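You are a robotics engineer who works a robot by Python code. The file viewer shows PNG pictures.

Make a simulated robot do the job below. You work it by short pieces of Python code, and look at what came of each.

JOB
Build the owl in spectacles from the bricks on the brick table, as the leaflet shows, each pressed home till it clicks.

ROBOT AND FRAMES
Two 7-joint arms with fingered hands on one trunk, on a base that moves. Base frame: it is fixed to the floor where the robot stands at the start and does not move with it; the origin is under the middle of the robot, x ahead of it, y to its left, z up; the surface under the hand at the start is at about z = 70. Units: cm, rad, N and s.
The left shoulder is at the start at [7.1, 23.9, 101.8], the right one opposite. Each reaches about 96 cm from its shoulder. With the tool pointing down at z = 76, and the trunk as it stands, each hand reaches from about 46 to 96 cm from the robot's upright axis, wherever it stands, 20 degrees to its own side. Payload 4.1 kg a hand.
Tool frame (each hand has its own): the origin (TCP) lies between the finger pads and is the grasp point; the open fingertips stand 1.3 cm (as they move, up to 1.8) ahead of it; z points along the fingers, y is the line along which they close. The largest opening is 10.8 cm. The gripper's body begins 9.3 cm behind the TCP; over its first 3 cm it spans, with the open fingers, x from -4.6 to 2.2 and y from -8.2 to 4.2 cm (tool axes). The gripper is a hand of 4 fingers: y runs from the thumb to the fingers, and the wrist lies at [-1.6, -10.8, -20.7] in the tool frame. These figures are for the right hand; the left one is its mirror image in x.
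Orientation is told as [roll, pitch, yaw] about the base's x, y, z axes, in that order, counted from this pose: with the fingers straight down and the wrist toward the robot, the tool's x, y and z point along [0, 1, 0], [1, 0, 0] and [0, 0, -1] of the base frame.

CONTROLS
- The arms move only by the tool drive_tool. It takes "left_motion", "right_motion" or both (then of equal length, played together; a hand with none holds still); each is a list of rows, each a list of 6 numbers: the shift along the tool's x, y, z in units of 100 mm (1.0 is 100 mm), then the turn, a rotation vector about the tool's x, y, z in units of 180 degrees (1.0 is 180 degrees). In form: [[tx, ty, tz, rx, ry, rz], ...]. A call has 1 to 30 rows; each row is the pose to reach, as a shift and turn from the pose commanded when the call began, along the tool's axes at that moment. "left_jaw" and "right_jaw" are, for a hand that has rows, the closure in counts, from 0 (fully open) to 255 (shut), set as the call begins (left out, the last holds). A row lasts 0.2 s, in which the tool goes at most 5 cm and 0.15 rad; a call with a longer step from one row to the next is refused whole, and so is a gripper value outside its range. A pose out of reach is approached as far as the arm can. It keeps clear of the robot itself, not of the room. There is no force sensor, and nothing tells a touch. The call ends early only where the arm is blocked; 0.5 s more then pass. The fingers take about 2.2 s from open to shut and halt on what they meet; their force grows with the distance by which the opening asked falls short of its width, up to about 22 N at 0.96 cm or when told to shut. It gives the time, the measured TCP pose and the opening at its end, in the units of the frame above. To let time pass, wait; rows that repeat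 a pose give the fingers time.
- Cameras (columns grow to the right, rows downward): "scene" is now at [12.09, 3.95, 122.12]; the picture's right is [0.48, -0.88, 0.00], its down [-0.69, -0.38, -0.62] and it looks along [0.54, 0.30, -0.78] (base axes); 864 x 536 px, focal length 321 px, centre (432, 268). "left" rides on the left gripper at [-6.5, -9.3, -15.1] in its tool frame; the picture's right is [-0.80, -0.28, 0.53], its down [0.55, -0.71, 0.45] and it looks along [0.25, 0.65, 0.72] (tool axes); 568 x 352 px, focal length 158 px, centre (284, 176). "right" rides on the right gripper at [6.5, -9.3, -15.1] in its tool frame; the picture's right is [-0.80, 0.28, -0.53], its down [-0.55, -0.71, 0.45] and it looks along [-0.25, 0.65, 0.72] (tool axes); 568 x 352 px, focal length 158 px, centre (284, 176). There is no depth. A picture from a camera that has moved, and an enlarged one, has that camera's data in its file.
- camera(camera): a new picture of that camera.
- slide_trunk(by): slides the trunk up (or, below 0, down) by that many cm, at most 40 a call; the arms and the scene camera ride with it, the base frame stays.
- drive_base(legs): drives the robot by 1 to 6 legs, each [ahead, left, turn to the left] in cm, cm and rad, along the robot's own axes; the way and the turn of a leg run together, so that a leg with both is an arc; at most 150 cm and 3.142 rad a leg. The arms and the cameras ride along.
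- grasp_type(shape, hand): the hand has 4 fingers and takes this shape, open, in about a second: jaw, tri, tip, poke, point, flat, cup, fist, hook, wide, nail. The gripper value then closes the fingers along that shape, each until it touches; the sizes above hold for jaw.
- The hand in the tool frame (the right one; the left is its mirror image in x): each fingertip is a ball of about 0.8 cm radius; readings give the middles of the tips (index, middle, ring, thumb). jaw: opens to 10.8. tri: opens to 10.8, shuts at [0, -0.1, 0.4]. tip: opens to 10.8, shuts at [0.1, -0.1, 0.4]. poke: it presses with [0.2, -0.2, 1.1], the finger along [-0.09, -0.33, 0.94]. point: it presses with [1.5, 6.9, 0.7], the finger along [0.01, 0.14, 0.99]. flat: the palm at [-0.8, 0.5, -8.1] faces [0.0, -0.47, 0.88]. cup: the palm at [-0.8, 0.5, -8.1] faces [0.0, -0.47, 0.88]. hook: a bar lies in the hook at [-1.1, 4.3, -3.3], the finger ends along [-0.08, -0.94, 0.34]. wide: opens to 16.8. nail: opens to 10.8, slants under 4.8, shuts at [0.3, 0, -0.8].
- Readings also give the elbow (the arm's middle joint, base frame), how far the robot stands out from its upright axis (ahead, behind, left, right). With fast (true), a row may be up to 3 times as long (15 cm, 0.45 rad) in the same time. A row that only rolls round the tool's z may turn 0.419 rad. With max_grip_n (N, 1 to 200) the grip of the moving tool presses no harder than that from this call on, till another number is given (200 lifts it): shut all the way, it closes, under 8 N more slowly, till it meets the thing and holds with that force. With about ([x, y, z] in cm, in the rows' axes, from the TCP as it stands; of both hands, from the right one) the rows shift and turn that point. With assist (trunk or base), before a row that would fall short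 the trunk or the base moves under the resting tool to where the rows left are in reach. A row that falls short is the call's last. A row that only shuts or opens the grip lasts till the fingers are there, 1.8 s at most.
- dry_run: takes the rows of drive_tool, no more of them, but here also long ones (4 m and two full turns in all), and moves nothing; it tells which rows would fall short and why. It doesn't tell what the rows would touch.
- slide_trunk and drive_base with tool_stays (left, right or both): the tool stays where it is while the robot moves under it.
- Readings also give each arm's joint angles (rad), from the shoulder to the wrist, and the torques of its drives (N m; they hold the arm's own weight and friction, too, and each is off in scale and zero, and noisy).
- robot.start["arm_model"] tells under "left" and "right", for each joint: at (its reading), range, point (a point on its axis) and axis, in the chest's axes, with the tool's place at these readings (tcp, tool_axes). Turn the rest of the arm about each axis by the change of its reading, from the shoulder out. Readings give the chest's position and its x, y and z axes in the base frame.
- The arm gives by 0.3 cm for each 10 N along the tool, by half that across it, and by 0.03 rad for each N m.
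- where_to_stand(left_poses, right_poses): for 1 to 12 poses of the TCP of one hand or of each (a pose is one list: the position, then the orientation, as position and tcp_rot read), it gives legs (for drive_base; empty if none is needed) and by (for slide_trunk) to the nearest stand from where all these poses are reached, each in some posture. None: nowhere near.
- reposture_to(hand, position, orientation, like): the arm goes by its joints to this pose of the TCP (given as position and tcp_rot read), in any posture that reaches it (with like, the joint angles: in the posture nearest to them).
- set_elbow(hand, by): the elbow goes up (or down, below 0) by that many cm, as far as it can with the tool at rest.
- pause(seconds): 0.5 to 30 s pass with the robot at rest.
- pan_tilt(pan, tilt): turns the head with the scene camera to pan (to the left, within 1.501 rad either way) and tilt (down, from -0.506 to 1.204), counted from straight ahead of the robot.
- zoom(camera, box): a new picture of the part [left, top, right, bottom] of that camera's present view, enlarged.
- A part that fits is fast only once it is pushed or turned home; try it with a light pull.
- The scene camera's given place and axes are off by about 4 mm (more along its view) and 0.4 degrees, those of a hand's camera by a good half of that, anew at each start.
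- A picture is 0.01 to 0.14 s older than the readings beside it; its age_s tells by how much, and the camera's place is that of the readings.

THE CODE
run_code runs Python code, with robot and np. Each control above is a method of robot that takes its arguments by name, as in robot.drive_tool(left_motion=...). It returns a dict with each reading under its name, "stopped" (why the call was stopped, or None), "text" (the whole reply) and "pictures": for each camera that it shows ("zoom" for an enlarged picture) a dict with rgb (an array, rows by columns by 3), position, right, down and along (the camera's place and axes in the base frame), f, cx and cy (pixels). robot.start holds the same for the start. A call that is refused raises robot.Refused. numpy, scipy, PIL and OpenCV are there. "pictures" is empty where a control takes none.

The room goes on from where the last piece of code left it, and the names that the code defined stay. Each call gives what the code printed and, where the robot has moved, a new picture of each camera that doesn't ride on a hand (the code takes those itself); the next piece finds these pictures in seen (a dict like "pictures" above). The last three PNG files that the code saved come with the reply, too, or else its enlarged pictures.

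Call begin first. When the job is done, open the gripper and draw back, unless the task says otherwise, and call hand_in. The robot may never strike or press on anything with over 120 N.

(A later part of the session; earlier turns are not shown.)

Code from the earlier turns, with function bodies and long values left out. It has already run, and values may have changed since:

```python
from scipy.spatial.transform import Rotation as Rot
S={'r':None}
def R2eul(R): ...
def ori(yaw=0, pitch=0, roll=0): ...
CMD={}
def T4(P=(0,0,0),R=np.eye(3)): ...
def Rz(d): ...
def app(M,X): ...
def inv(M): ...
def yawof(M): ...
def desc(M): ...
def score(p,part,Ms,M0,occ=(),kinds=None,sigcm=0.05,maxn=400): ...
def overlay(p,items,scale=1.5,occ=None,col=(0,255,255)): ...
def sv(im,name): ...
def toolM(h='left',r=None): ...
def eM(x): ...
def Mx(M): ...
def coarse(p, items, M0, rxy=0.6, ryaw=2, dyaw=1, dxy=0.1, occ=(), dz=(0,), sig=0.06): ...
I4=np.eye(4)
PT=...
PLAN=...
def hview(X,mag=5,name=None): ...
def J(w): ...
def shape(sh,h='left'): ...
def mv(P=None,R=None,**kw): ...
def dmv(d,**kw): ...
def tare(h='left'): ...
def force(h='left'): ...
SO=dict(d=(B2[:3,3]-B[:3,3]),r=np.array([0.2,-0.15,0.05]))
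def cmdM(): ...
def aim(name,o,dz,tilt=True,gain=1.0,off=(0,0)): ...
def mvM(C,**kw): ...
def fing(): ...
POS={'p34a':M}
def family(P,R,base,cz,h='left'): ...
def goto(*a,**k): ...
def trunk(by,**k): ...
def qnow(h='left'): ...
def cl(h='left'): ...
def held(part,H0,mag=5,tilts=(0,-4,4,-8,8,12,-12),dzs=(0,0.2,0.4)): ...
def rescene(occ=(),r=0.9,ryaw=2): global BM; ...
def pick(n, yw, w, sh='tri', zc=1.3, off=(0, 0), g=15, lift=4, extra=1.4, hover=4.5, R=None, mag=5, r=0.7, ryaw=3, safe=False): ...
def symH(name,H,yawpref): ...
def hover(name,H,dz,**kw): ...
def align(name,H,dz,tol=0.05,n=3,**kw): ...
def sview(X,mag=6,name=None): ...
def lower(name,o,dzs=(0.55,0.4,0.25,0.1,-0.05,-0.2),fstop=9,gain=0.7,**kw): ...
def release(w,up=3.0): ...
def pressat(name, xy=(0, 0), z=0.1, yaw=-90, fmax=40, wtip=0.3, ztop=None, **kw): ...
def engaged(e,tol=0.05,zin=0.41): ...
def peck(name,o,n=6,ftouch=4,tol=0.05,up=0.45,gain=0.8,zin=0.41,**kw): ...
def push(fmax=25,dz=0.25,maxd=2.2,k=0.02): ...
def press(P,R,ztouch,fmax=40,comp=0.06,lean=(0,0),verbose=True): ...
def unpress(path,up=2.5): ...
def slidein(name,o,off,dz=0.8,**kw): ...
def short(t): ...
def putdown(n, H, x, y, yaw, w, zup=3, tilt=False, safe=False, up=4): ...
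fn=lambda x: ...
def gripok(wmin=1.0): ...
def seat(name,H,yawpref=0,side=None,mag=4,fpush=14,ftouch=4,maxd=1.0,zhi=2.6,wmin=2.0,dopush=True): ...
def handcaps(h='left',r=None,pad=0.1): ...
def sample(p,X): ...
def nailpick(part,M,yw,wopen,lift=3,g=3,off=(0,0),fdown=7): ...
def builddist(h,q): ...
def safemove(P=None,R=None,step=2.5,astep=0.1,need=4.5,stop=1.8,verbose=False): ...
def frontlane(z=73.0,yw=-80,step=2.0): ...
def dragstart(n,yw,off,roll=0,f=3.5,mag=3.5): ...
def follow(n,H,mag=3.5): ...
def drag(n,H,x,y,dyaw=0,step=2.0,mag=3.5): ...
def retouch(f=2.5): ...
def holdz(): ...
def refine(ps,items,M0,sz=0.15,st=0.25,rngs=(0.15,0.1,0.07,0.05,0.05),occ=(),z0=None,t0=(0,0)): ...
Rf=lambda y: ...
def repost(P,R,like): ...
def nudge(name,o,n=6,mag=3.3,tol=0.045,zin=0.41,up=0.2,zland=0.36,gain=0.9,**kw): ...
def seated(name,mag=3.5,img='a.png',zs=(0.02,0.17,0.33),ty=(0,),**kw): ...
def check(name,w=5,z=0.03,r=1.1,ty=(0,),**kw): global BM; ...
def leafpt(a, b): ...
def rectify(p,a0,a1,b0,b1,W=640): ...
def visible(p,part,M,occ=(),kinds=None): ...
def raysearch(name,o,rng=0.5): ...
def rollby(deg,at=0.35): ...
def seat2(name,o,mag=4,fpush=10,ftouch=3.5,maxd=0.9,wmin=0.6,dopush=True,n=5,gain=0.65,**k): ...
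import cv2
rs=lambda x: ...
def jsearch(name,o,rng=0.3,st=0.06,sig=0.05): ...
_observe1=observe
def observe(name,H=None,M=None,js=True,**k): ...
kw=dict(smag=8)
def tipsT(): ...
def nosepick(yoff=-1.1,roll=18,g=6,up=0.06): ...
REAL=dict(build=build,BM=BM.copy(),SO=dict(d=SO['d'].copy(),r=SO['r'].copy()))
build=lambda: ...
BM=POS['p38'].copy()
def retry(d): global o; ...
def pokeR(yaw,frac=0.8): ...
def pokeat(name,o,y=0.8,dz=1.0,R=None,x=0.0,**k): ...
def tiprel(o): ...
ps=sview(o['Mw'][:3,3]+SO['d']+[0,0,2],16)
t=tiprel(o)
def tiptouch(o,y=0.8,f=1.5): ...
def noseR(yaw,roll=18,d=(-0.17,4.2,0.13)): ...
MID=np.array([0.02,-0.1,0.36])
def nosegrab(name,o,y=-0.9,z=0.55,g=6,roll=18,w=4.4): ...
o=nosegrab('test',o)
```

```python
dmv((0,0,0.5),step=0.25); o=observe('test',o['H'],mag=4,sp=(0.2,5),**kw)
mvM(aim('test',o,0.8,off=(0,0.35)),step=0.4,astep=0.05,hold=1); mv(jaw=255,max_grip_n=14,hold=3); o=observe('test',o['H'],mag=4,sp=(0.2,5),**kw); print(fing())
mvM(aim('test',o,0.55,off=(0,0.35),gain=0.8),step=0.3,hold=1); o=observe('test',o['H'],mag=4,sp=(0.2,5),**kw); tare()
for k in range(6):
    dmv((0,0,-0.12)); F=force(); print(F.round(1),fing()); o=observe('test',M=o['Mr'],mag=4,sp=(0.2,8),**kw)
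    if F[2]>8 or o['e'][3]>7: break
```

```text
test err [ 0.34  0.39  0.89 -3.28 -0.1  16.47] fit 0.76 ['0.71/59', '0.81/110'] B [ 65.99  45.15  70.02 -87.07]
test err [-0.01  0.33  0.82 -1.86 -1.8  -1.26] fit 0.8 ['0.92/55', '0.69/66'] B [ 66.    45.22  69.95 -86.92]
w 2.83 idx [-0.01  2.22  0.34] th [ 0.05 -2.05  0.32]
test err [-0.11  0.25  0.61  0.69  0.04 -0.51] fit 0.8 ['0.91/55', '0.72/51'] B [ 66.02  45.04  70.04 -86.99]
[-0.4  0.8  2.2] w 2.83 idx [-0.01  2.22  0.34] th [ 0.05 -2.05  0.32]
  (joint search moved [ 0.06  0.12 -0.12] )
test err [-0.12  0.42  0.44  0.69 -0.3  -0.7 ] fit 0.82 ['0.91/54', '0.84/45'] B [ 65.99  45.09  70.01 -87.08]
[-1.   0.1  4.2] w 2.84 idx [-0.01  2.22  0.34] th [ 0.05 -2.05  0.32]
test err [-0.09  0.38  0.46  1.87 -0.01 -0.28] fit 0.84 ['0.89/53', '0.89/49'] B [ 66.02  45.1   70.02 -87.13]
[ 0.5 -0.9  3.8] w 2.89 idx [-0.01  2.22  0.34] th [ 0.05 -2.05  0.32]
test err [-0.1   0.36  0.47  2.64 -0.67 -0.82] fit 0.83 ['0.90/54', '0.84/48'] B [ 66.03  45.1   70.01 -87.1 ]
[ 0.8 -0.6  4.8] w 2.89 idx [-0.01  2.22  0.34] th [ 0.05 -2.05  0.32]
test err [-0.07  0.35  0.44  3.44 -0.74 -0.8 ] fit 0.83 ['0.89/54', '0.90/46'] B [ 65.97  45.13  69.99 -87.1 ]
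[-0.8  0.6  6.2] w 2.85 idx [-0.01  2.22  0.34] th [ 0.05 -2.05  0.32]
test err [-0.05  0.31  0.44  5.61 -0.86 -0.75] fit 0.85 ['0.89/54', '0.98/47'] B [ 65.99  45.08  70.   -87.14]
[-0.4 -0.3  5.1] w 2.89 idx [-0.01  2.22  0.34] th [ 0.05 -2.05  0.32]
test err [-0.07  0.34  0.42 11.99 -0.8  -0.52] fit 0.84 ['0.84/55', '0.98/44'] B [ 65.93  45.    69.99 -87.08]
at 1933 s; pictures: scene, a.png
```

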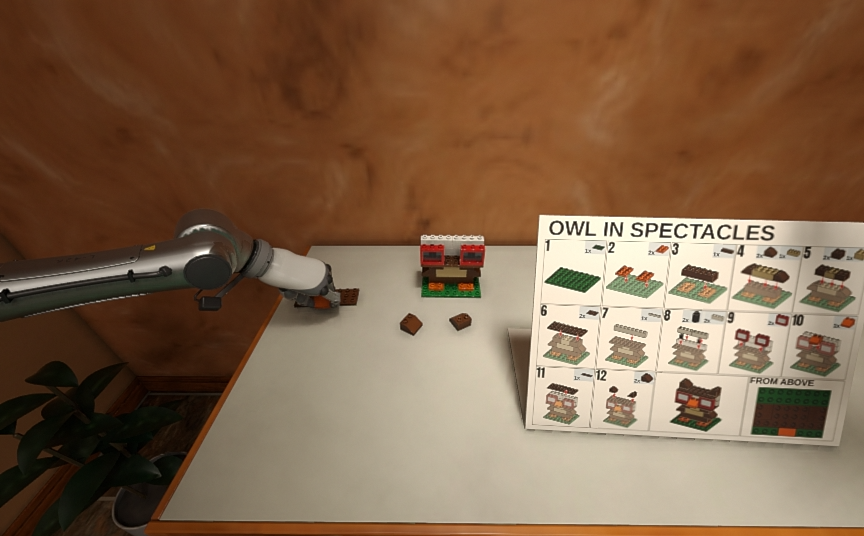

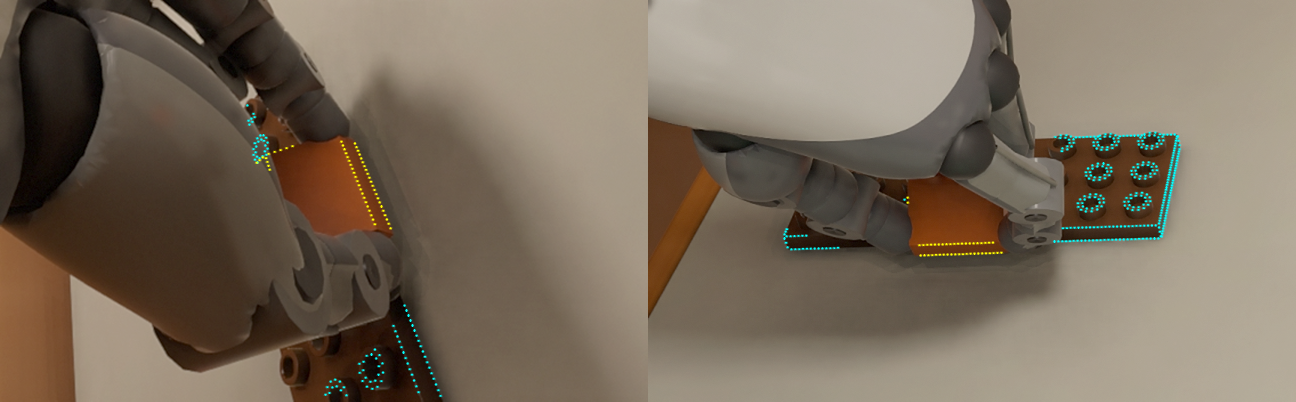

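```python
dmv((0,0,0.9),step=0.3); mv(jaw=255,max_grip_n=6); o=observe('test',o['H'],mag=4,sp=(0.2,5),**kw)
mvM(aim('test',o,0.8,off=(0,0.5)),step=0.4,astep=0.05,hold=1); o=observe('test',o['H'],mag=4,sp=(0.2,5),**kw)
mvM(aim('test',o,0.6,off=(0,0.5),gain=0.7),step=0.3,hold=1); o=observe('test',o['H'],mag=4,sp=(0.2,5),**kw)
dmv((0,0,0.45-o['e'][2]),step=0.1,hold=1); mv(jaw=J(4.3),hold=4); o=observe('test',M=T4((0,0,0.46-o['e'][2]))@o['Mr'],mag=4,sp=(0.2,5),**kw)
print(np.degrees(R2eul(CMD['left'][1])),cl())
MID=np.array([0.02,0.1,0.36])
o=nosegrab('test',o,y=-1.0,z=0.52,roll=12,w=4.0)
```

```text
(joint search moved [ 0.    0.12 -0.12] )
test err [-0.19  0.32  0.76  3.42  0.33 -0.89] fit 0.8 ['0.92/55', '0.69/49'] B [ 66.02  45.08  70.   -87.15]
test err [ 0.02  0.44  0.78 -1.75 -0.65 -0.77] fit 0.81 ['0.94/57', '0.55/73'] B [ 66.04  45.07  70.01 -87.05]
test err [ 0.07  0.39  0.64 -0.41 -0.17 -0.48] fit 0.8 ['0.93/57', '0.66/63'] B [ 66.08  44.98  70.06 -87.1 ]
test err [ 0.12  0.49  0.45 -3.67  0.11  2.13] fit 0.83 ['0.91/81', '0.71/77'] B [ 66.14  45.13  70.01 -87.3 ]
[ 21.378  -0.002 -87.377] {'leaf': (np.float64(31.4), 'hand'), 'wall': np.float64(23.6), 'table': np.float64(2.7)}
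  tips mid [-0.11 -1.11  1.15]
  tips mid [ 0.11 -0.89  0.35]
  tips mid [ 0.   -1.05  0.42]
test err [ 0.18  0.45  0.39 -6.06  1.52  5.84] fit 0.77 ['0.87/54', '0.67/113'] B [ 66.25  45.39  70.01 -87.7 ]
w 2.92 idx [0.03 1.97 0.39] th [ 0.14 -2.27  0.31] tips [[ 2.09 -1.15  0.61]
 [-2.14 -0.96  0.47]]
at 1945 s; pictures: scene, a.png
```

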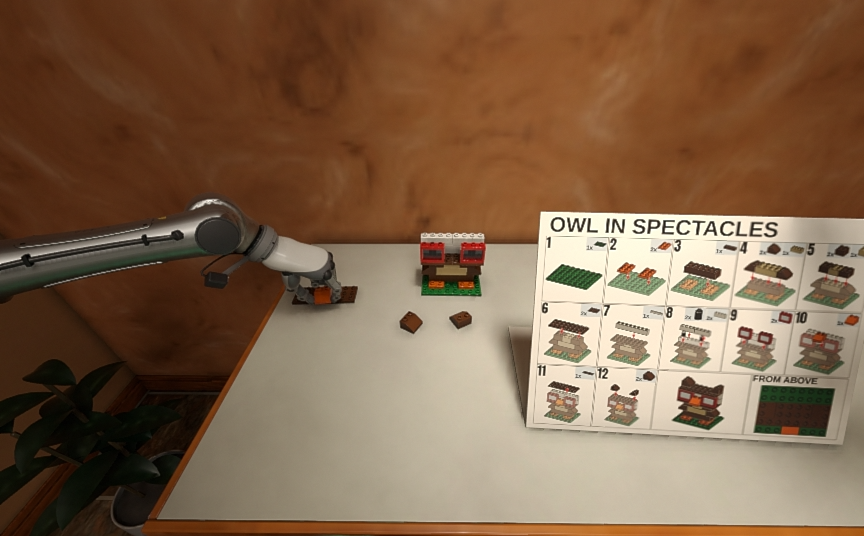

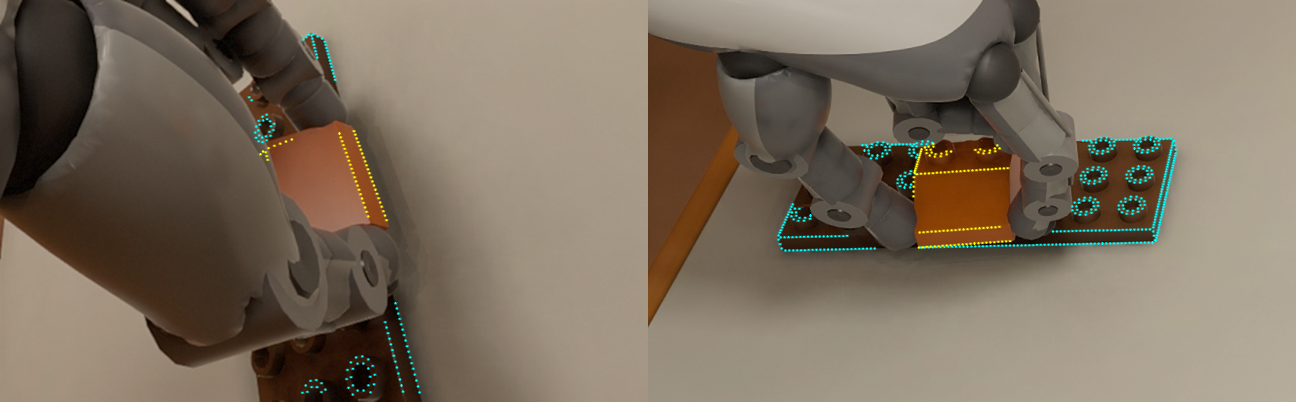

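```python
dmv((0,0,1.0),step=0.33); gripok(2.3)
o=observe('test',o['H'],mag=5,smag=12,sp=(0.2,5)); o=observe('test',o['H'],mag=5,smag=12,sp=(0.2,5))
print(desc(o['H']),fing(),'tips',app(inv(o['H']),np.array(S['r']['left_fingertips'])[[0,3]]).round(2))
```

```text
test err [ 0.12  0.39  1.36 -6.76  0.76  5.53] fit 0.77 ['0.87/51', '0.59/123'] B [ 66.36  45.48  70.   -87.72]
test err [ 0.11  0.4   1.35 -6.83  1.33  5.8 ] fit 0.75 ['0.88/50', '0.55/117'] B [ 66.35  45.48  70.02 -87.72]
pos [ 0.926 -0.181  1.268] rpy [161.09  -3.46  89.61] w 2.94 idx [0.03 1.97 0.39] th [ 0.14 -2.27  0.31] tips [[ 2.09 -1.19  0.66]
 [-2.15 -1.    0.53]]
at 1947 s; pictures: scene, a.png
```

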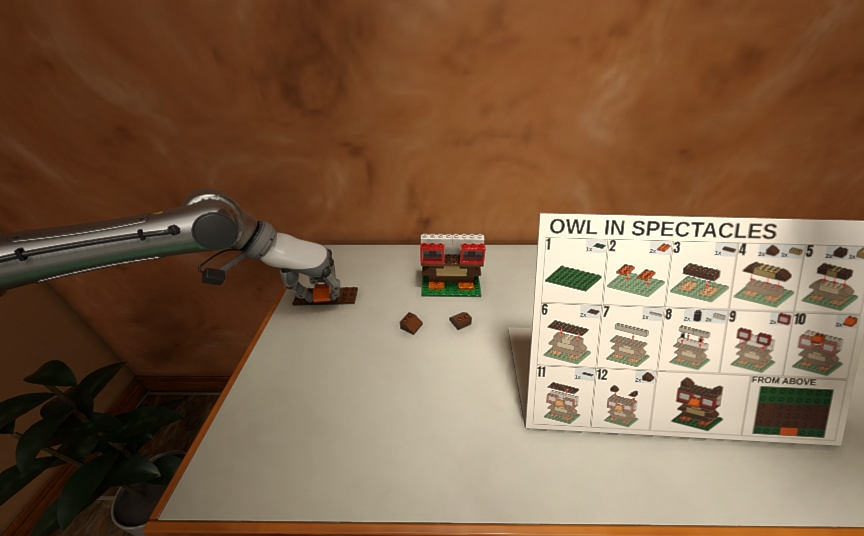

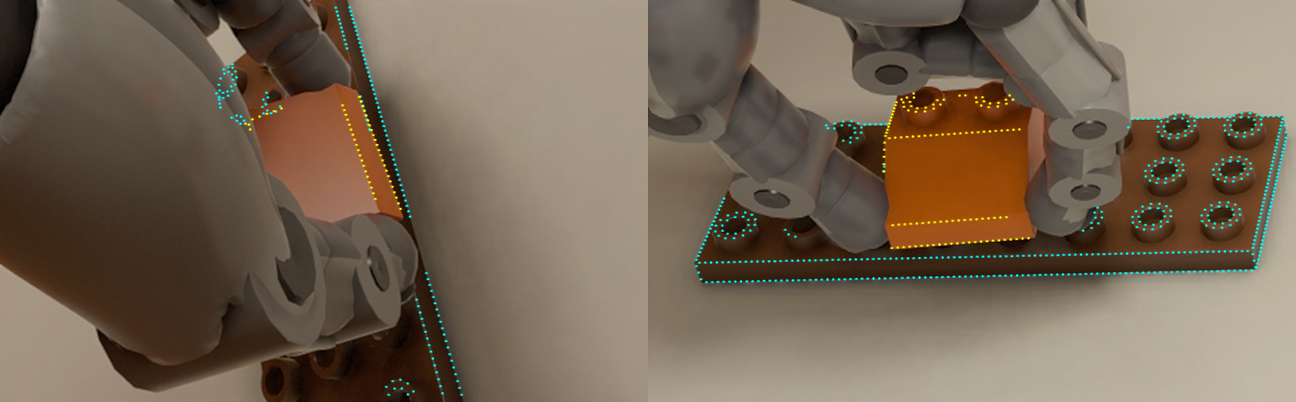

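```python
def obsb(name,H=None,M=None,quiet=False,**k):
    k.setdefault('mag',5); k.setdefault('smag',11); k.setdefault('sp',(0.2,5)); k['search']=0
    o=_observe1(name,H=H,M=M,quiet=True,**k); part=PT[PLAN[name][0]]; c=np.array([0,-1.6,0.3]); g=np.arange(-0.12,0.121,0.06)
    for it in range(2):
        Ds=[T4(c+[a,b,z],Rot.from_euler('x',t,degrees=True).as_matrix())@T4(-c) for t in np.arange(-9,9.1,1.5) for a in g for b in g for z in g]; tot=0
        for pic,Bq in zip(o['pics'],(o['B'],o['Bs'])):
            tot=tot+score(pic,part,[Bq@o['Mr']@D for D in Ds],Bq@o['Mr'],[(q_,Bq@m) for q_,m in build()],sigcm=0.04,maxn=160)*(1 if pic is o['pics'][0] else 1.6)
        D=Ds[int(np.argmax(tot))]; m=Mx(D); big=np.abs(m[:3]).max()>0.07 or abs(m[3])>1.6
        if big and not quiet: print('  (search moved',m.round(2)[:4],')')
        o=_observe1(name,M=o['Mr']@D,quiet=quiet or (big and it==0),**k)
        if not big: break
    return o
o=obsb('test',o['H']); print(desc(o['H']),fing(),'tips',app(inv(o['H']),np.array(S['r']['left_fingertips'])[[0,3]]).round(2))
```

```text
test err [ 0.11  0.39  1.35 -7.23  1.54  5.93] fit 0.77 ['0.88/50', '0.58/117'] B [ 66.37  45.48  70.   -87.73]
pos [ 0.925 -0.184  1.288] rpy [160.7   -3.68  89.53] w 2.94 idx [0.03 1.97 0.39] th [ 0.14 -2.27  0.31] tips [[ 2.08 -1.2   0.67]
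 [-2.15 -1.    0.54]]
at 1947 s; pictures: a.png
```

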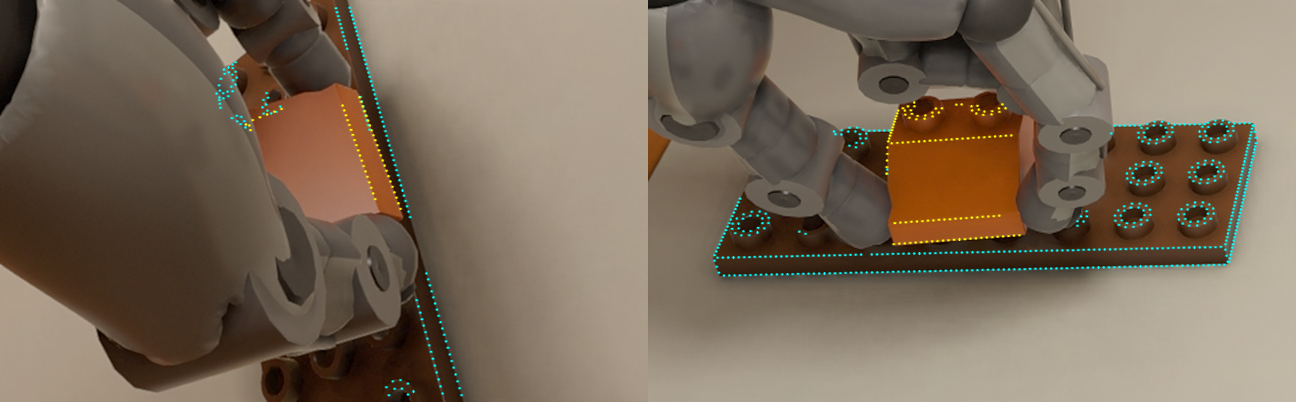

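```python
ps=sview(o['Mw'][:3,3]+SO['d']+[0,0,1],26); ps2=dict(ps); ps2.pop('caps')
c=np.array([0,-1.6,0.3]); ims=[]
for t in (0,3,6):
    D=T4(c,Rot.from_euler('x',t,degrees=True).as_matrix())@T4(-c); ims.append(overlay(ps2,[(PT['sl'],o['Bs']@o['Mr']@D,(0,255,255))],0.75))
ims.append(cv2.resize(np.asarray(ps['rgb']),(ims[0].shape[1],ims[0].shape[0])))
sv(np.vstack([np.hstack(ims[:2]),np.hstack(ims[2:])]),'a.png')
```

```text
at 1947 s; pictures: a.png
```

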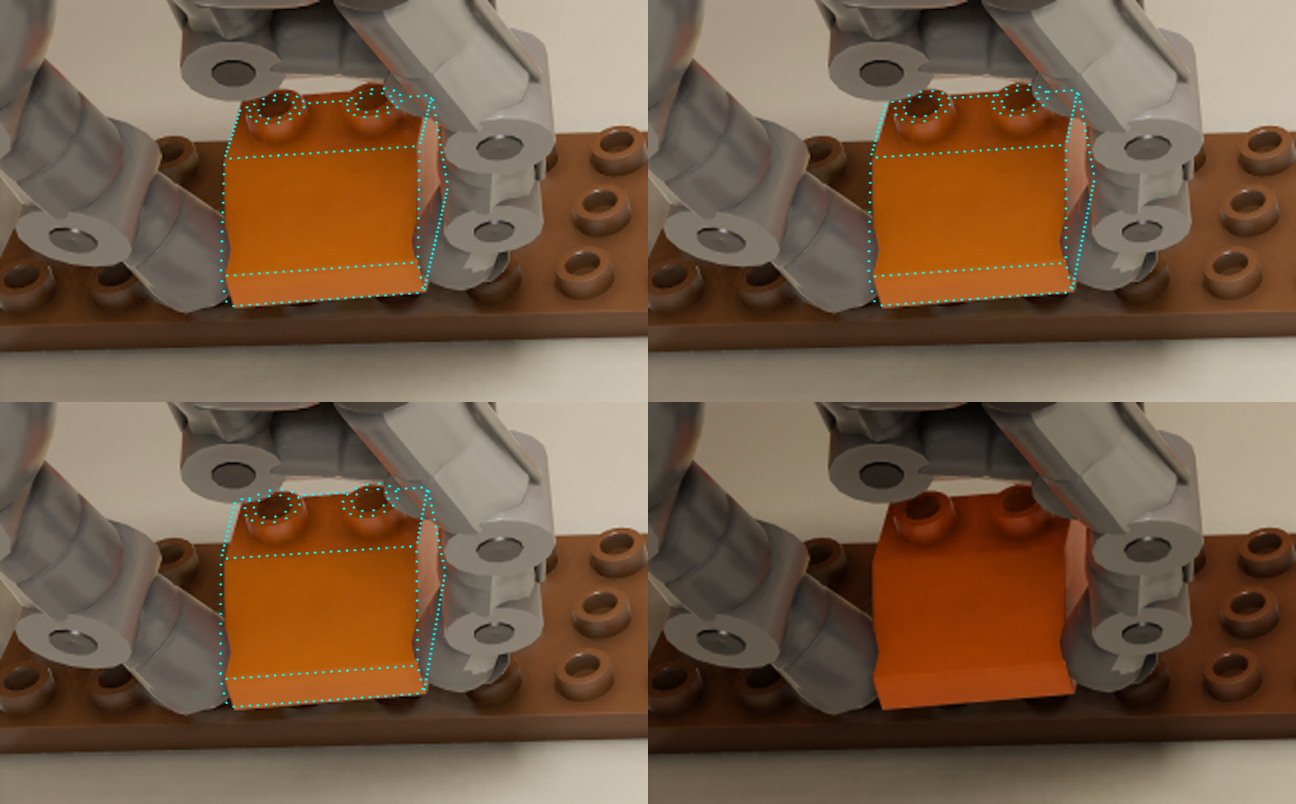

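```python
H=o['H']@T4(c,Rot.from_euler('x',3.5,degrees=True).as_matrix())@T4(-c)
POS['p38']=BM.copy(); build=REAL['build']; BM=REAL['BM'].copy(); SO['d']=REAL['SO']['d'].copy()
def bpose(x=0,y=0,z=0,rx=0,yaw=0): 
    tr=PLAN['beak'][1]; return T4(tr[:3,3]+[x,y,z],Rz(yaw)@Rot.from_euler('x',rx,degrees=True).as_matrix())
C=BM@bpose(0,-3.2,1.0,-1.5)@inv(H); print(desc(C),np.degrees(R2eul(C[:3,:3])))
mv((61.5,42,74.3),step=1.2); gripok(2.3); mv((62.5,31,75),C[:3,:3],step=1.5); gripok(2.3)
mv((63,23,79),step=1.5); gripok(2.3); mvM(C,step=1.2,hold=1); gripok(2.3); print(cl(),qnow().round(2))
rescene(occ=[(PT['sl'],toolM()@H)])
o=obsb('beak',H); print(desc(o['H']),fing())
```

```text
pos [63.331 18.993 79.611] rpy [176.44 -14.33  -1.63] [ 14.358  -3.446 -92.516]
{'leaf': (np.float64(7.8), 'hand'), 'wall': np.float64(19.3), 'table': np.float64(10.6)} [ 1.45  0.81 -1.22  1.95  1.53 -0.85 -0.24]
build [ 71.01  18.81  70.62   0.18  -0.   -91.08] 0.62 scene off [ 0.28 -0.16  0.46] 0.72
beak err [-0.05 -3.29  1.05 -0.73 -0.82 -0.82] fit 0.77 ['0.69/53', '0.71/149'] B [ 71.01  18.82  70.65 -91.28]
pos [ 0.961 -0.209  1.049] rpy [165.32  -2.44  90.47] w 3.04 idx [0.03 1.97 0.39] th [ 0.07 -2.31  0.15]
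at 1953 s; pictures: scene, a.png
```

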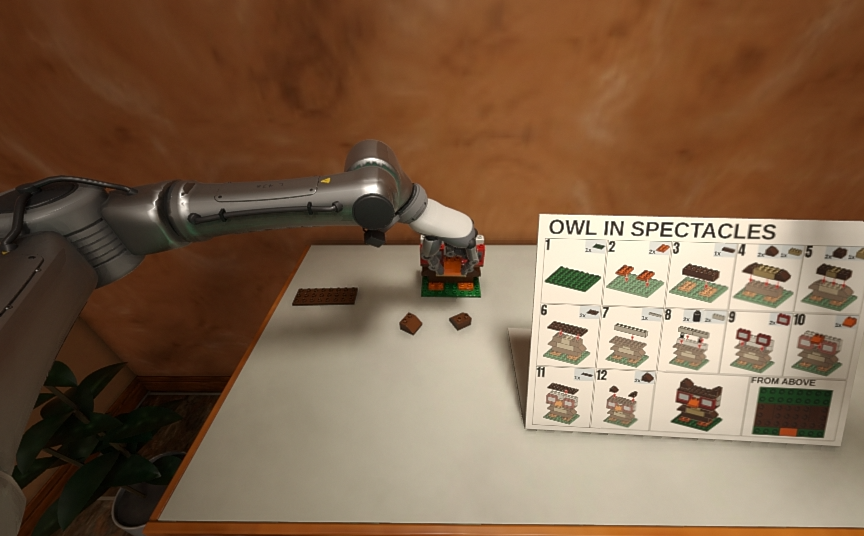

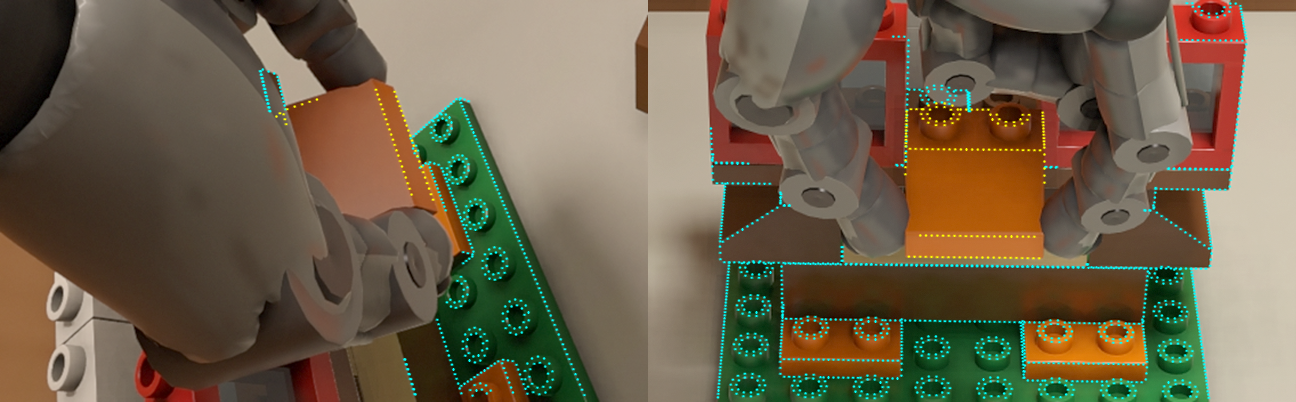

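```python
def aimM(o,Mt,tilt=False,gain=(1,1,1)):
    want=o['B']@Mt; M=o['Mw']; Rd=want[:3,:3]@M[:3,:3].T
    if not tilt: Rd=Rz(np.degrees(Rot.from_matrix(Rd).as_rotvec()[2]))
    d=(want[:3,3]-M[:3,3])*np.array(gain)
    return T4(M[:3,3]+d,Rd)@T4(-M[:3,3])@cmdM()
def xcontact(ye,th):
    t=np.radians(th); return -1.626+(1.59+np.sin(t)*(-3.24-(-3.2+ye)))/np.cos(t)
mvM(aimM(o,bpose(0.05,-2.05,0.95,-1,-6),tilt=True),step=0.6,astep=0.05,hold=1); o=obsb('beak',o['H']); tare()
mvM(aimM(o,bpose(0.05,-1.55,0.95,-1,-6),gain=(0.7,0.95,0.7)),step=0.2,hold=1); print(force().round(1)); o=obsb('beak',o['H'])
```

```text
(search moved [ 0.   -0.08  0.04 -3.  ] )
beak err [ 0.23 -2.33  1.04 -3.73 -0.19 -6.3 ] fit 0.75 ['0.88/54', '0.55/155'] B [ 71.21  18.8   70.62 -91.53]
[-0.3  0.3  0.7]
  (search moved [ 0.    0.13 -0.04  3.  ] )
beak err [-0.1  -1.69  0.76 -0.9  -0.59 -5.98] fit 0.77 ['0.94/52', '0.73/158'] B [ 71.05  18.77  70.58 -91.46]
at 1956 s; pictures: scene, a.png
```

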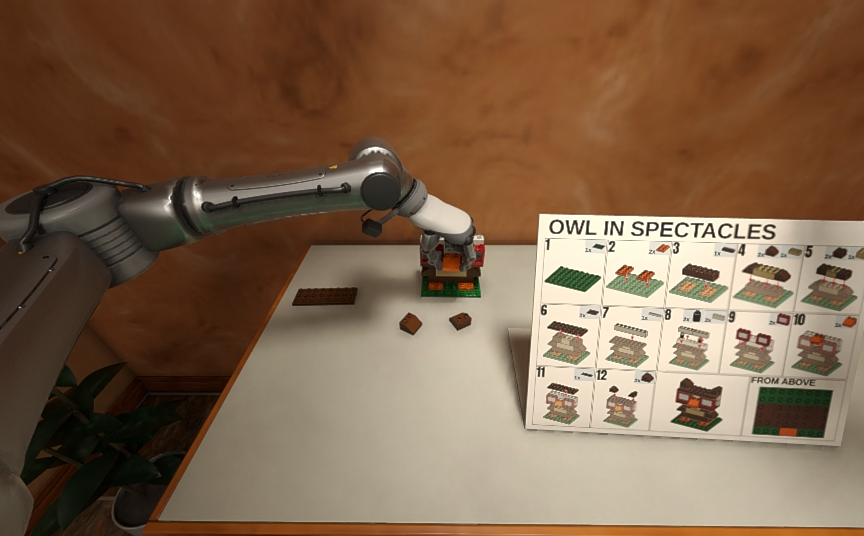

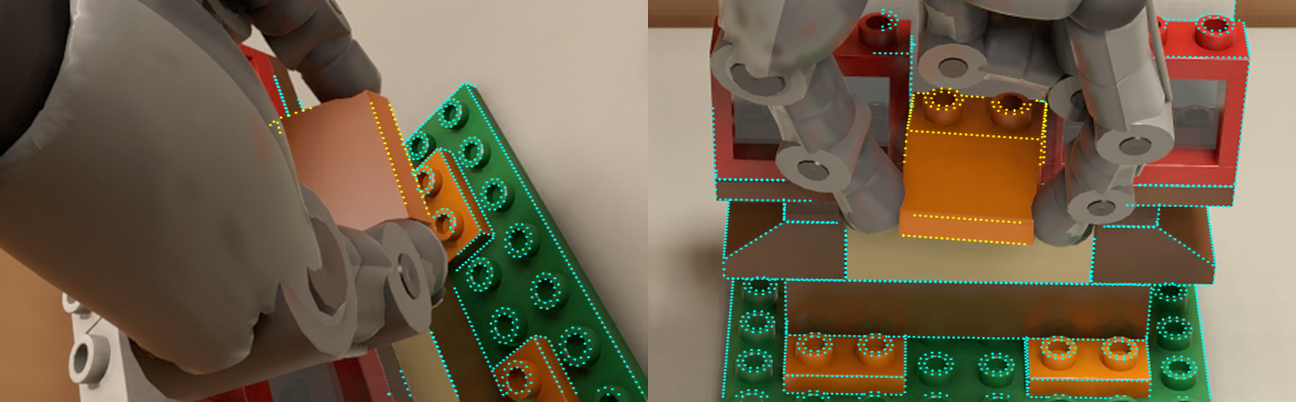

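```python
def bigview(o,name='beak'):
    part=PT[PLAN[name][0]]
    ps=sview(o['Mw'][:3,3]+SO['d']+[0,0,1],22); ps.pop('caps'); ph=hview(app(o['Mw'],(0,-1,0.6)),7)
    a=overlay(ps,[(part,o['Bs']@o['Mr'],(0,255,255))],0.75); b=overlay(ph,[(part,ph['tool']@o['H'],(0,255,255))],648/ph['rgb'].shape[1])
    rs=lambda x:cv2.resize(np.asarray(x),(648,402),interpolation=cv2.INTER_CUBIC)
    sv(np.vstack([np.hstack([rs(a),rs(ps['rgb'])]),np.hstack([rs(b),rs(ph['rgb'])])]),'b.png')
bigview(o)
```

```text
at 1956 s; pictures: b.png
```

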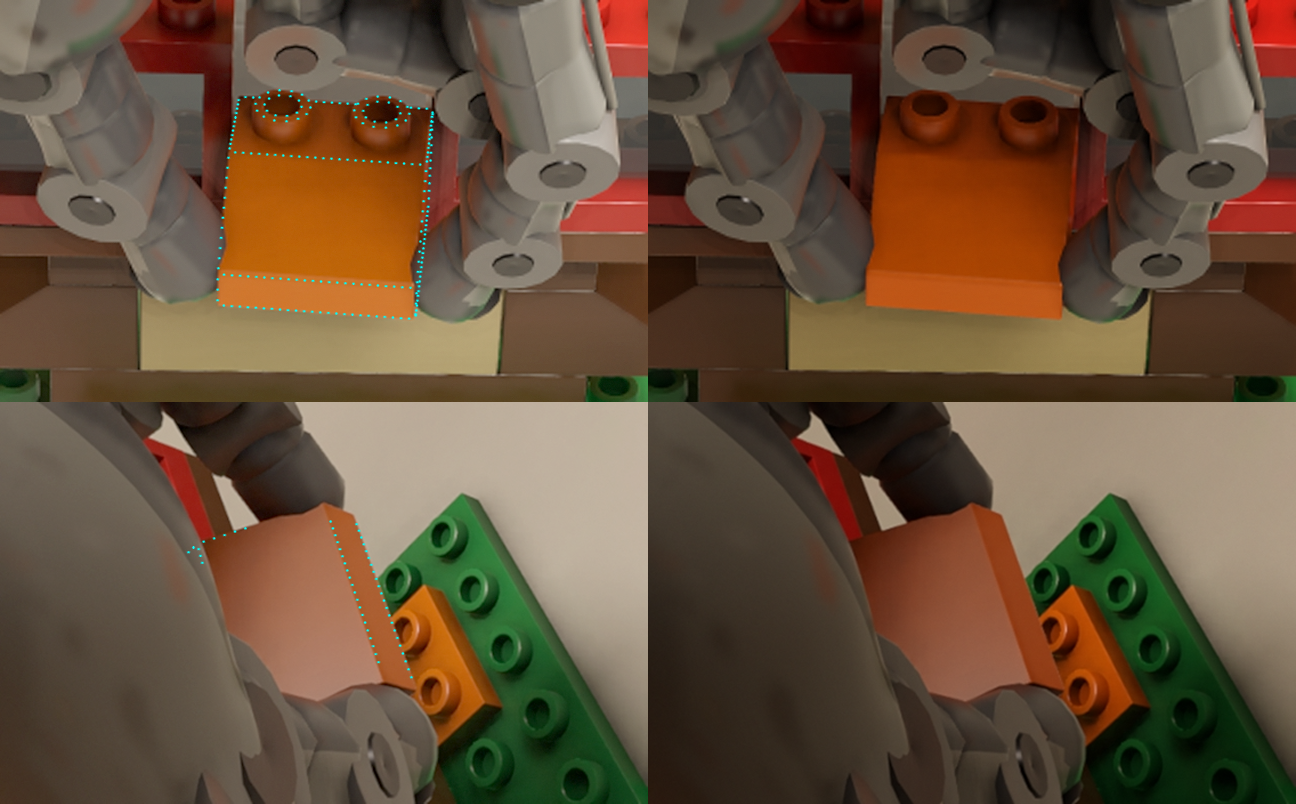

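```python
part=PT['sl']; ims=[]
for Mq,X in [(o['Bs']@PLAN['wingL'][1],(1.59,-1.0,0.6)),(o['Bs']@PLAN['wingR'][1],(-1.59,-1.0,0.6))]:
    ps=sview(app(Mq,X),40); ps.pop('caps'); ims.append(overlay(ps,[(part,Mq,(0,255,255))],0.75))
for n in ('slc','sld'):
    ps=sview(POS[n][:3,3]+SO['d']+[0,0,1],24); ps.pop('caps'); M0=T4(SO['d'])@POS[n]; M,_=coarse(ps,[(part,I4)],M0,0.5,3,1.5); M,info=refine(ps,[(part,I4)],M,0.05,0.2); ims.append(overlay(ps,[(part,M,(0,255,255))],0.75))
sv(np.vstack([np.hstack(ims[:2]),np.hstack(ims[2:])]),'b.png')
print(np.unique(part.P[:,2].round(2)),part.planes)
```

```text
[0.   0.1  0.25 0.31 0.41 0.52 0.56 0.62 0.68 0.72 0.79 0.87 0.89 1.   1.03 1.1  1.18 1.21 1.31 1.34 1.42 1.49 1.52 1.63 1.65 1.73 1.8  1.84 1.9  2.32] [(array([1., 0., 0.]), 1.59), (array([-1.,  0.,  0.]), 1.59), (array([ 0.,  0., -1.]), np.float64(0.0)), (array([ 0.,  1., -0.]), np.float64(1.59)), (array([0., 0., 1.]), np.float64(1.9)), (array([ 0.   , -0.627,  0.779]), np.float64(1.4800113031116664)), (array([ 0., -1., -0.]), np.float64(1.59))]
at 1956 s; pictures: b.png
```

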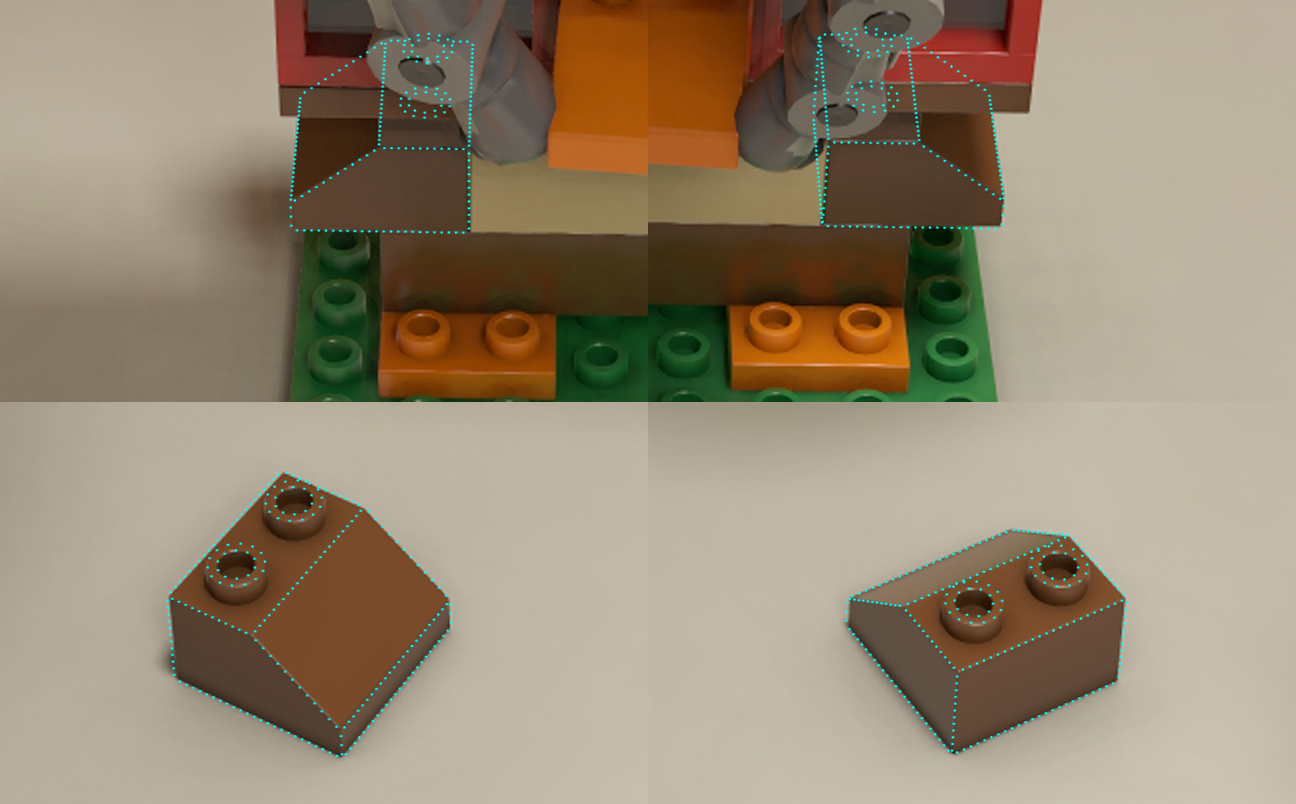

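```python
import copy
q=copy.copy(PT['sl']); keep=~((np.abs(q.T[:,0])>0.99)&(np.abs(q.P[:,2]-0.62)<0.02)&(q.P[:,1]<-1.5))
for a in ('P','T','N1','N2','K'): setattr(q,a,getattr(q,a)[keep])
PT['slb']=q; PLAN['beak']=('slb',PLAN['beak'][1]); print((~keep).sum())
for k in range(3):
    o=obsb('beak',o['H'],mag=4,smag=10); print(desc(o['H']))
```

```text
24
beak err [-0.11 -1.68  0.77 -0.31 -0.4  -5.62] fit 0.77 ['0.87/32', '0.85/128'] B [ 71.05  18.77  70.57 -91.41]
pos [ 0.958 -0.12   1.075] rpy [166.09  -2.15  90.27]
beak err [-0.11 -1.68  0.77 -0.35 -0.36 -5.58] fit 0.77 ['0.88/32', '0.85/131'] B [ 71.05  18.77  70.57 -91.41]
pos [ 0.957 -0.12   1.077] rpy [166.06  -2.2   90.24]
beak err [-0.11 -1.68  0.77 -0.35 -0.43 -5.65] fit 0.77 ['0.87/32', '0.85/131'] B [ 71.05  18.77  70.57 -91.4 ]
pos [ 0.958 -0.121  1.079] rpy [166.06  -2.12  90.29]
at 1956 s; pictures: a.png
```

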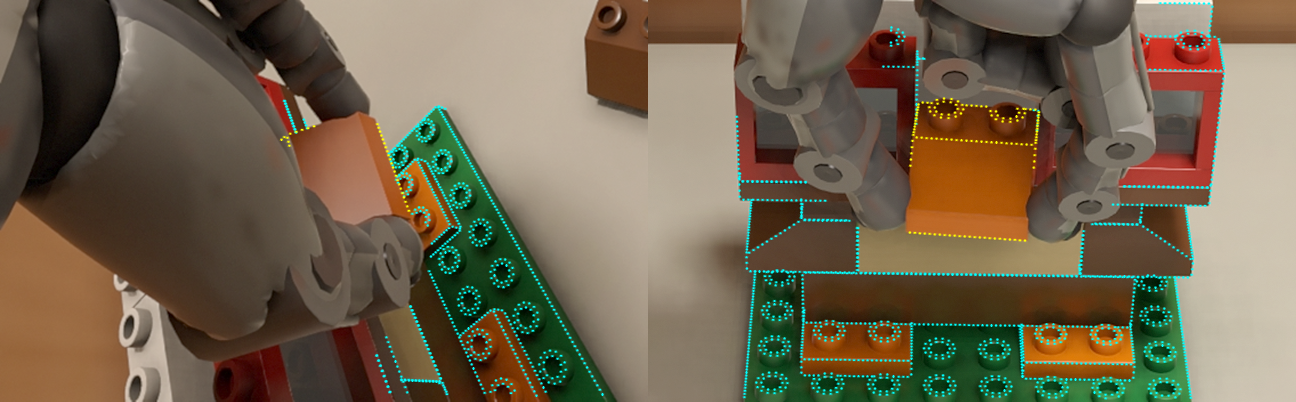

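```python
kb=dict(mag=4,smag=10)
def bstep(ye,th,z=0.85,dx=-0.03,step=0.15):
    global o
    mvM(aimM(o,bpose(xcontact(ye,th)+dx,ye,z,0,th),gain=(1,1,0.7)),step=step,astep=0.02,hold=1); F=force(); o=obsb('beak',o['H'],**kb); gripok(2.3)
    e=o['e']; print('   F',F.round(1),'gap left %.2f'%(e[0]-xcontact(e[1],e[5])),'right corner',app(o['Mr'],(1.59,1.59,0))[:2].round(2),desc(o['H']))
tare(); bstep(-1.56,-5.5,dx=-0.04)
```

```text
beak err [-0.13 -1.47  0.87 -0.15 -1.54 -7.18] fit 0.76 ['0.64/32', '0.85/151'] B [ 71.17  18.7   70.66 -91.38]
   F [ 0.1  0.4 -0.2] gap left 0.07 right corner [ 1.64 -3.29] pos [ 0.978 -0.106  1.15 ] rpy [166.23  -0.49  91.56]
at 1957 s; pictures: scene, a.png
```

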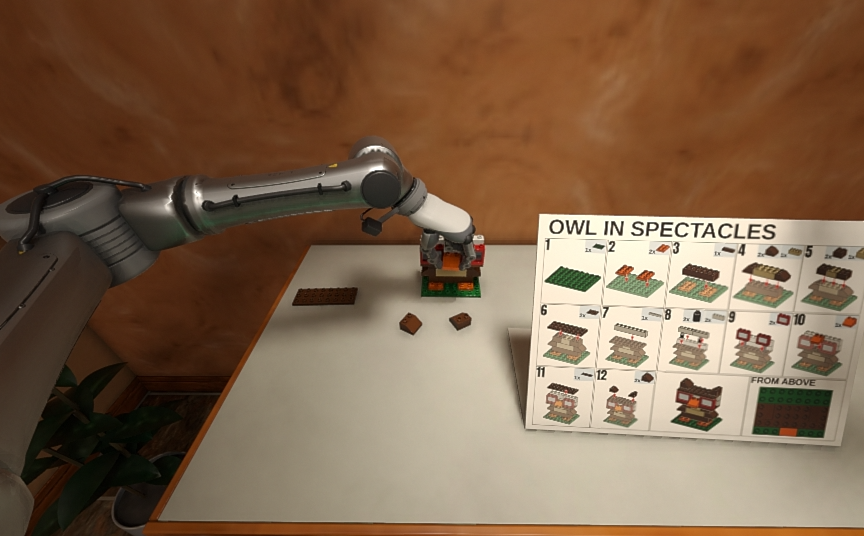

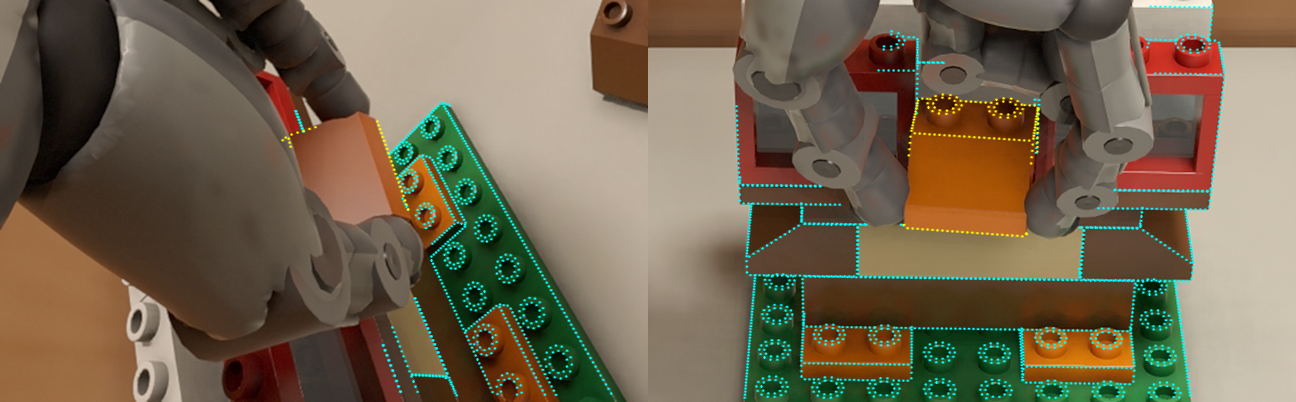

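```python
kb=dict(mag=4.5,smag=10,sp=(0.1,1.0))
H0=eM(np.array([0.96,-0.12,1.10,0,0,0])); H0[:3,:3]=Rot.from_euler('xyz',[166.1,-1.9,90.4],degrees=True).as_matrix(); print(desc(H0))
def brep():
    e=o['e']; print('   gap left %.2f'%(e[0]-xcontact(e[1],e[5])),'right corner',app(o['Mr'],(1.59,1.59,0))[:2].round(2),desc(o['H']),'F',force().round(1))
o=obsb('beak',H0,**kb); brep()
dmv(BM[:3,:3]@np.array([-0.12,-0.02,0]),step=0.06,hold=1); o=obsb('beak',H0,**kb); brep()
```

```text
pos [ 0.96 -0.12  1.1 ] rpy [166.1  -1.9  90.4]
beak err [-0.16 -1.48  0.87 -0.23 -0.53 -5.71] fit 0.77 ['0.80/32', '0.86/137'] B [ 71.17  18.71  70.67 -91.44]
   gap left 0.02 right corner [ 1.58 -3.25] pos [ 0.977 -0.136  1.127] rpy [166.16  -1.8   90.43] F [ 0.1  0.4 -0.2]
beak err [-0.19 -1.48  0.88 -0.61 -0.54 -5.56] fit 0.77 ['0.77/32', '0.85/136'] B [ 71.11  18.87  70.58 -91.73]
   gap left -0.02 right corner [ 1.54 -3.25] pos [ 0.958 -0.15   1.101] rpy [165.9   -1.8   90.45] F [-0.2 -0.   0.1]
at 1958 s; pictures: scene, a.png
```

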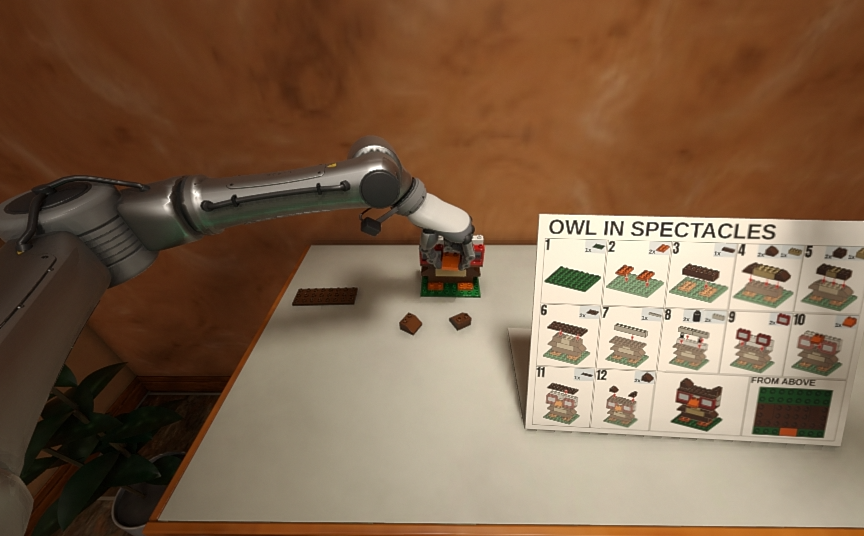

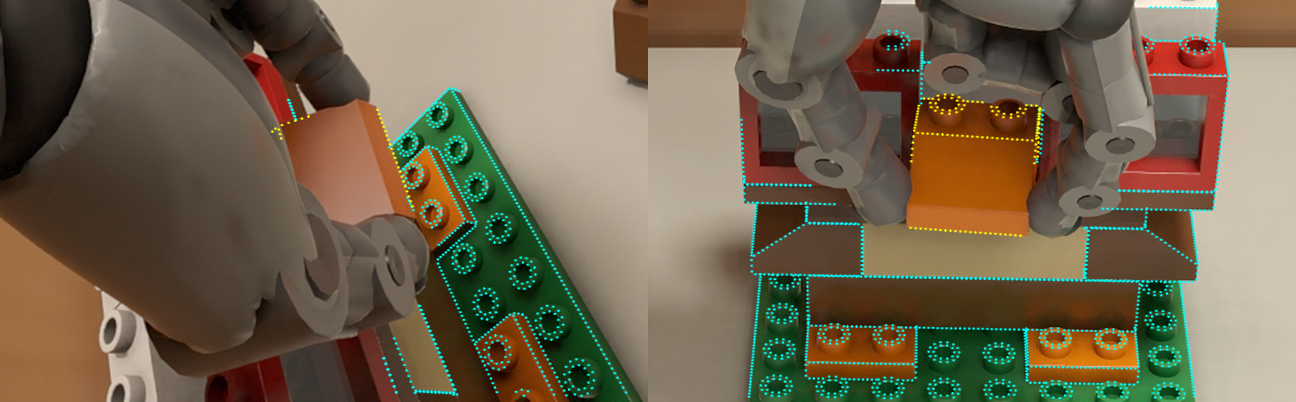

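```python
def bstep(ye,th,z=0.85,dx=-0.03,step=0.12):
    global o
    mvM(aimM(o,bpose(xcontact(ye,th)+dx,ye,z,0,th),gain=(1,1,0.6)),step=step,astep=0.015,hold=1); o=obsb('beak',H0,**kb); gripok(2.3); brep()
bstep(-1.2,-4.0,dx=-0.04)
if o['e'][1]>-1.3: bstep(-0.95,-1.5,dx=-0.02)
```

```text
beak err [-0.05 -1.23  0.94  0.1  -0.59 -3.85] fit 0.76 ['0.94/32', '0.88/136'] B [ 71.25  19.02  70.68 -91.85]
   gap left 0.06 right corner [ 1.64 -2.95] pos [ 0.947 -0.131  1.049] rpy [166.03  -1.55  90.53] F [-0.   0.3  0.1]
beak err [-0.05 -0.96  0.87 -0.11 -0.85 -1.72] fit 0.76 ['0.93/33', '0.89/126'] B [ 71.06  18.94  70.63 -91.84]
   gap left 0.01 right corner [ 1.59 -2.62] pos [ 0.915 -0.192  0.966] rpy [166.08  -1.51  90.62] F [-0.2  0.5  0.3]
at 1961 s; pictures: scene, a.png
```

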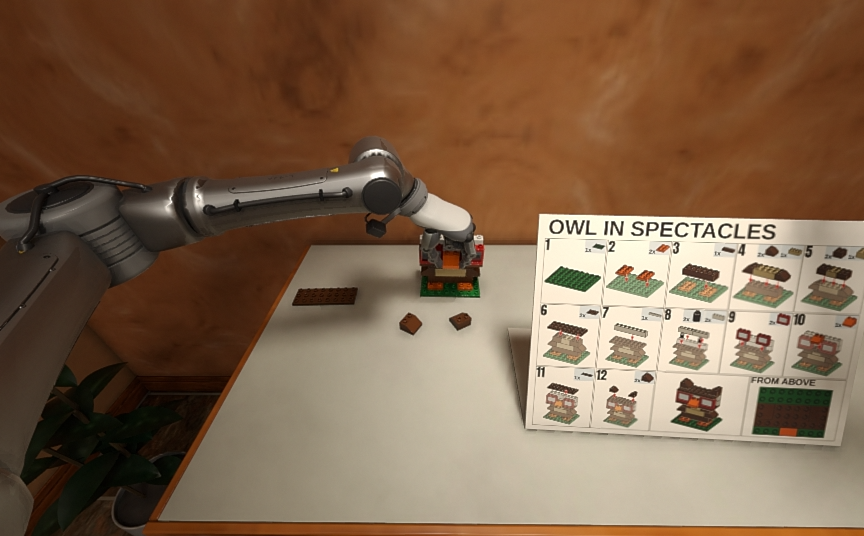

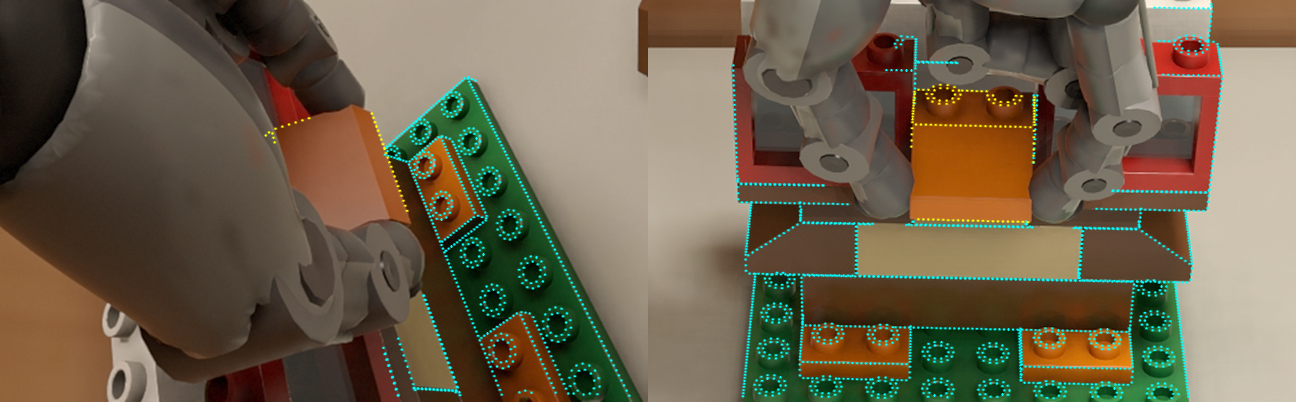

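```python
def bmove(ye,z=0.85,th=0,gain=(0.7,1,0.6),step=0.15):
    global o
    mvM(aimM(o,bpose(0,ye,z,0,th),gain=gain),step=step,astep=0.015,hold=1); o=obsb('beak',H0,**kb); gripok(2.3); print('   ',desc(o['H']),'F',force().round(1))
bmove(-0.5,th=-0.3); bmove(-0.1)
bigview(o)
```

```text
beak err [-0.06 -0.67  0.84 -0.2  -0.41 -0.31] fit 0.76 ['0.94/34', '0.89/130'] B [ 71.12  18.99  70.71 -91.83]
    pos [ 0.932 -0.143  1.023] rpy [166.02  -1.96  90.8 ] F [ 0.2 -0.5 -0.3]
beak err [-0.01 -0.25  0.74 -0.2  -0.68  0.17] fit 0.77 ['0.93/32', '0.89/140'] B [ 71.21  18.82  70.79 -91.92]
    pos [ 0.927 -0.161  1.005] rpy [166.07  -1.53  90.88] F [ 0.3 -0.  -0.3]
at 1963 s; pictures: scene, a.png, b.png
```

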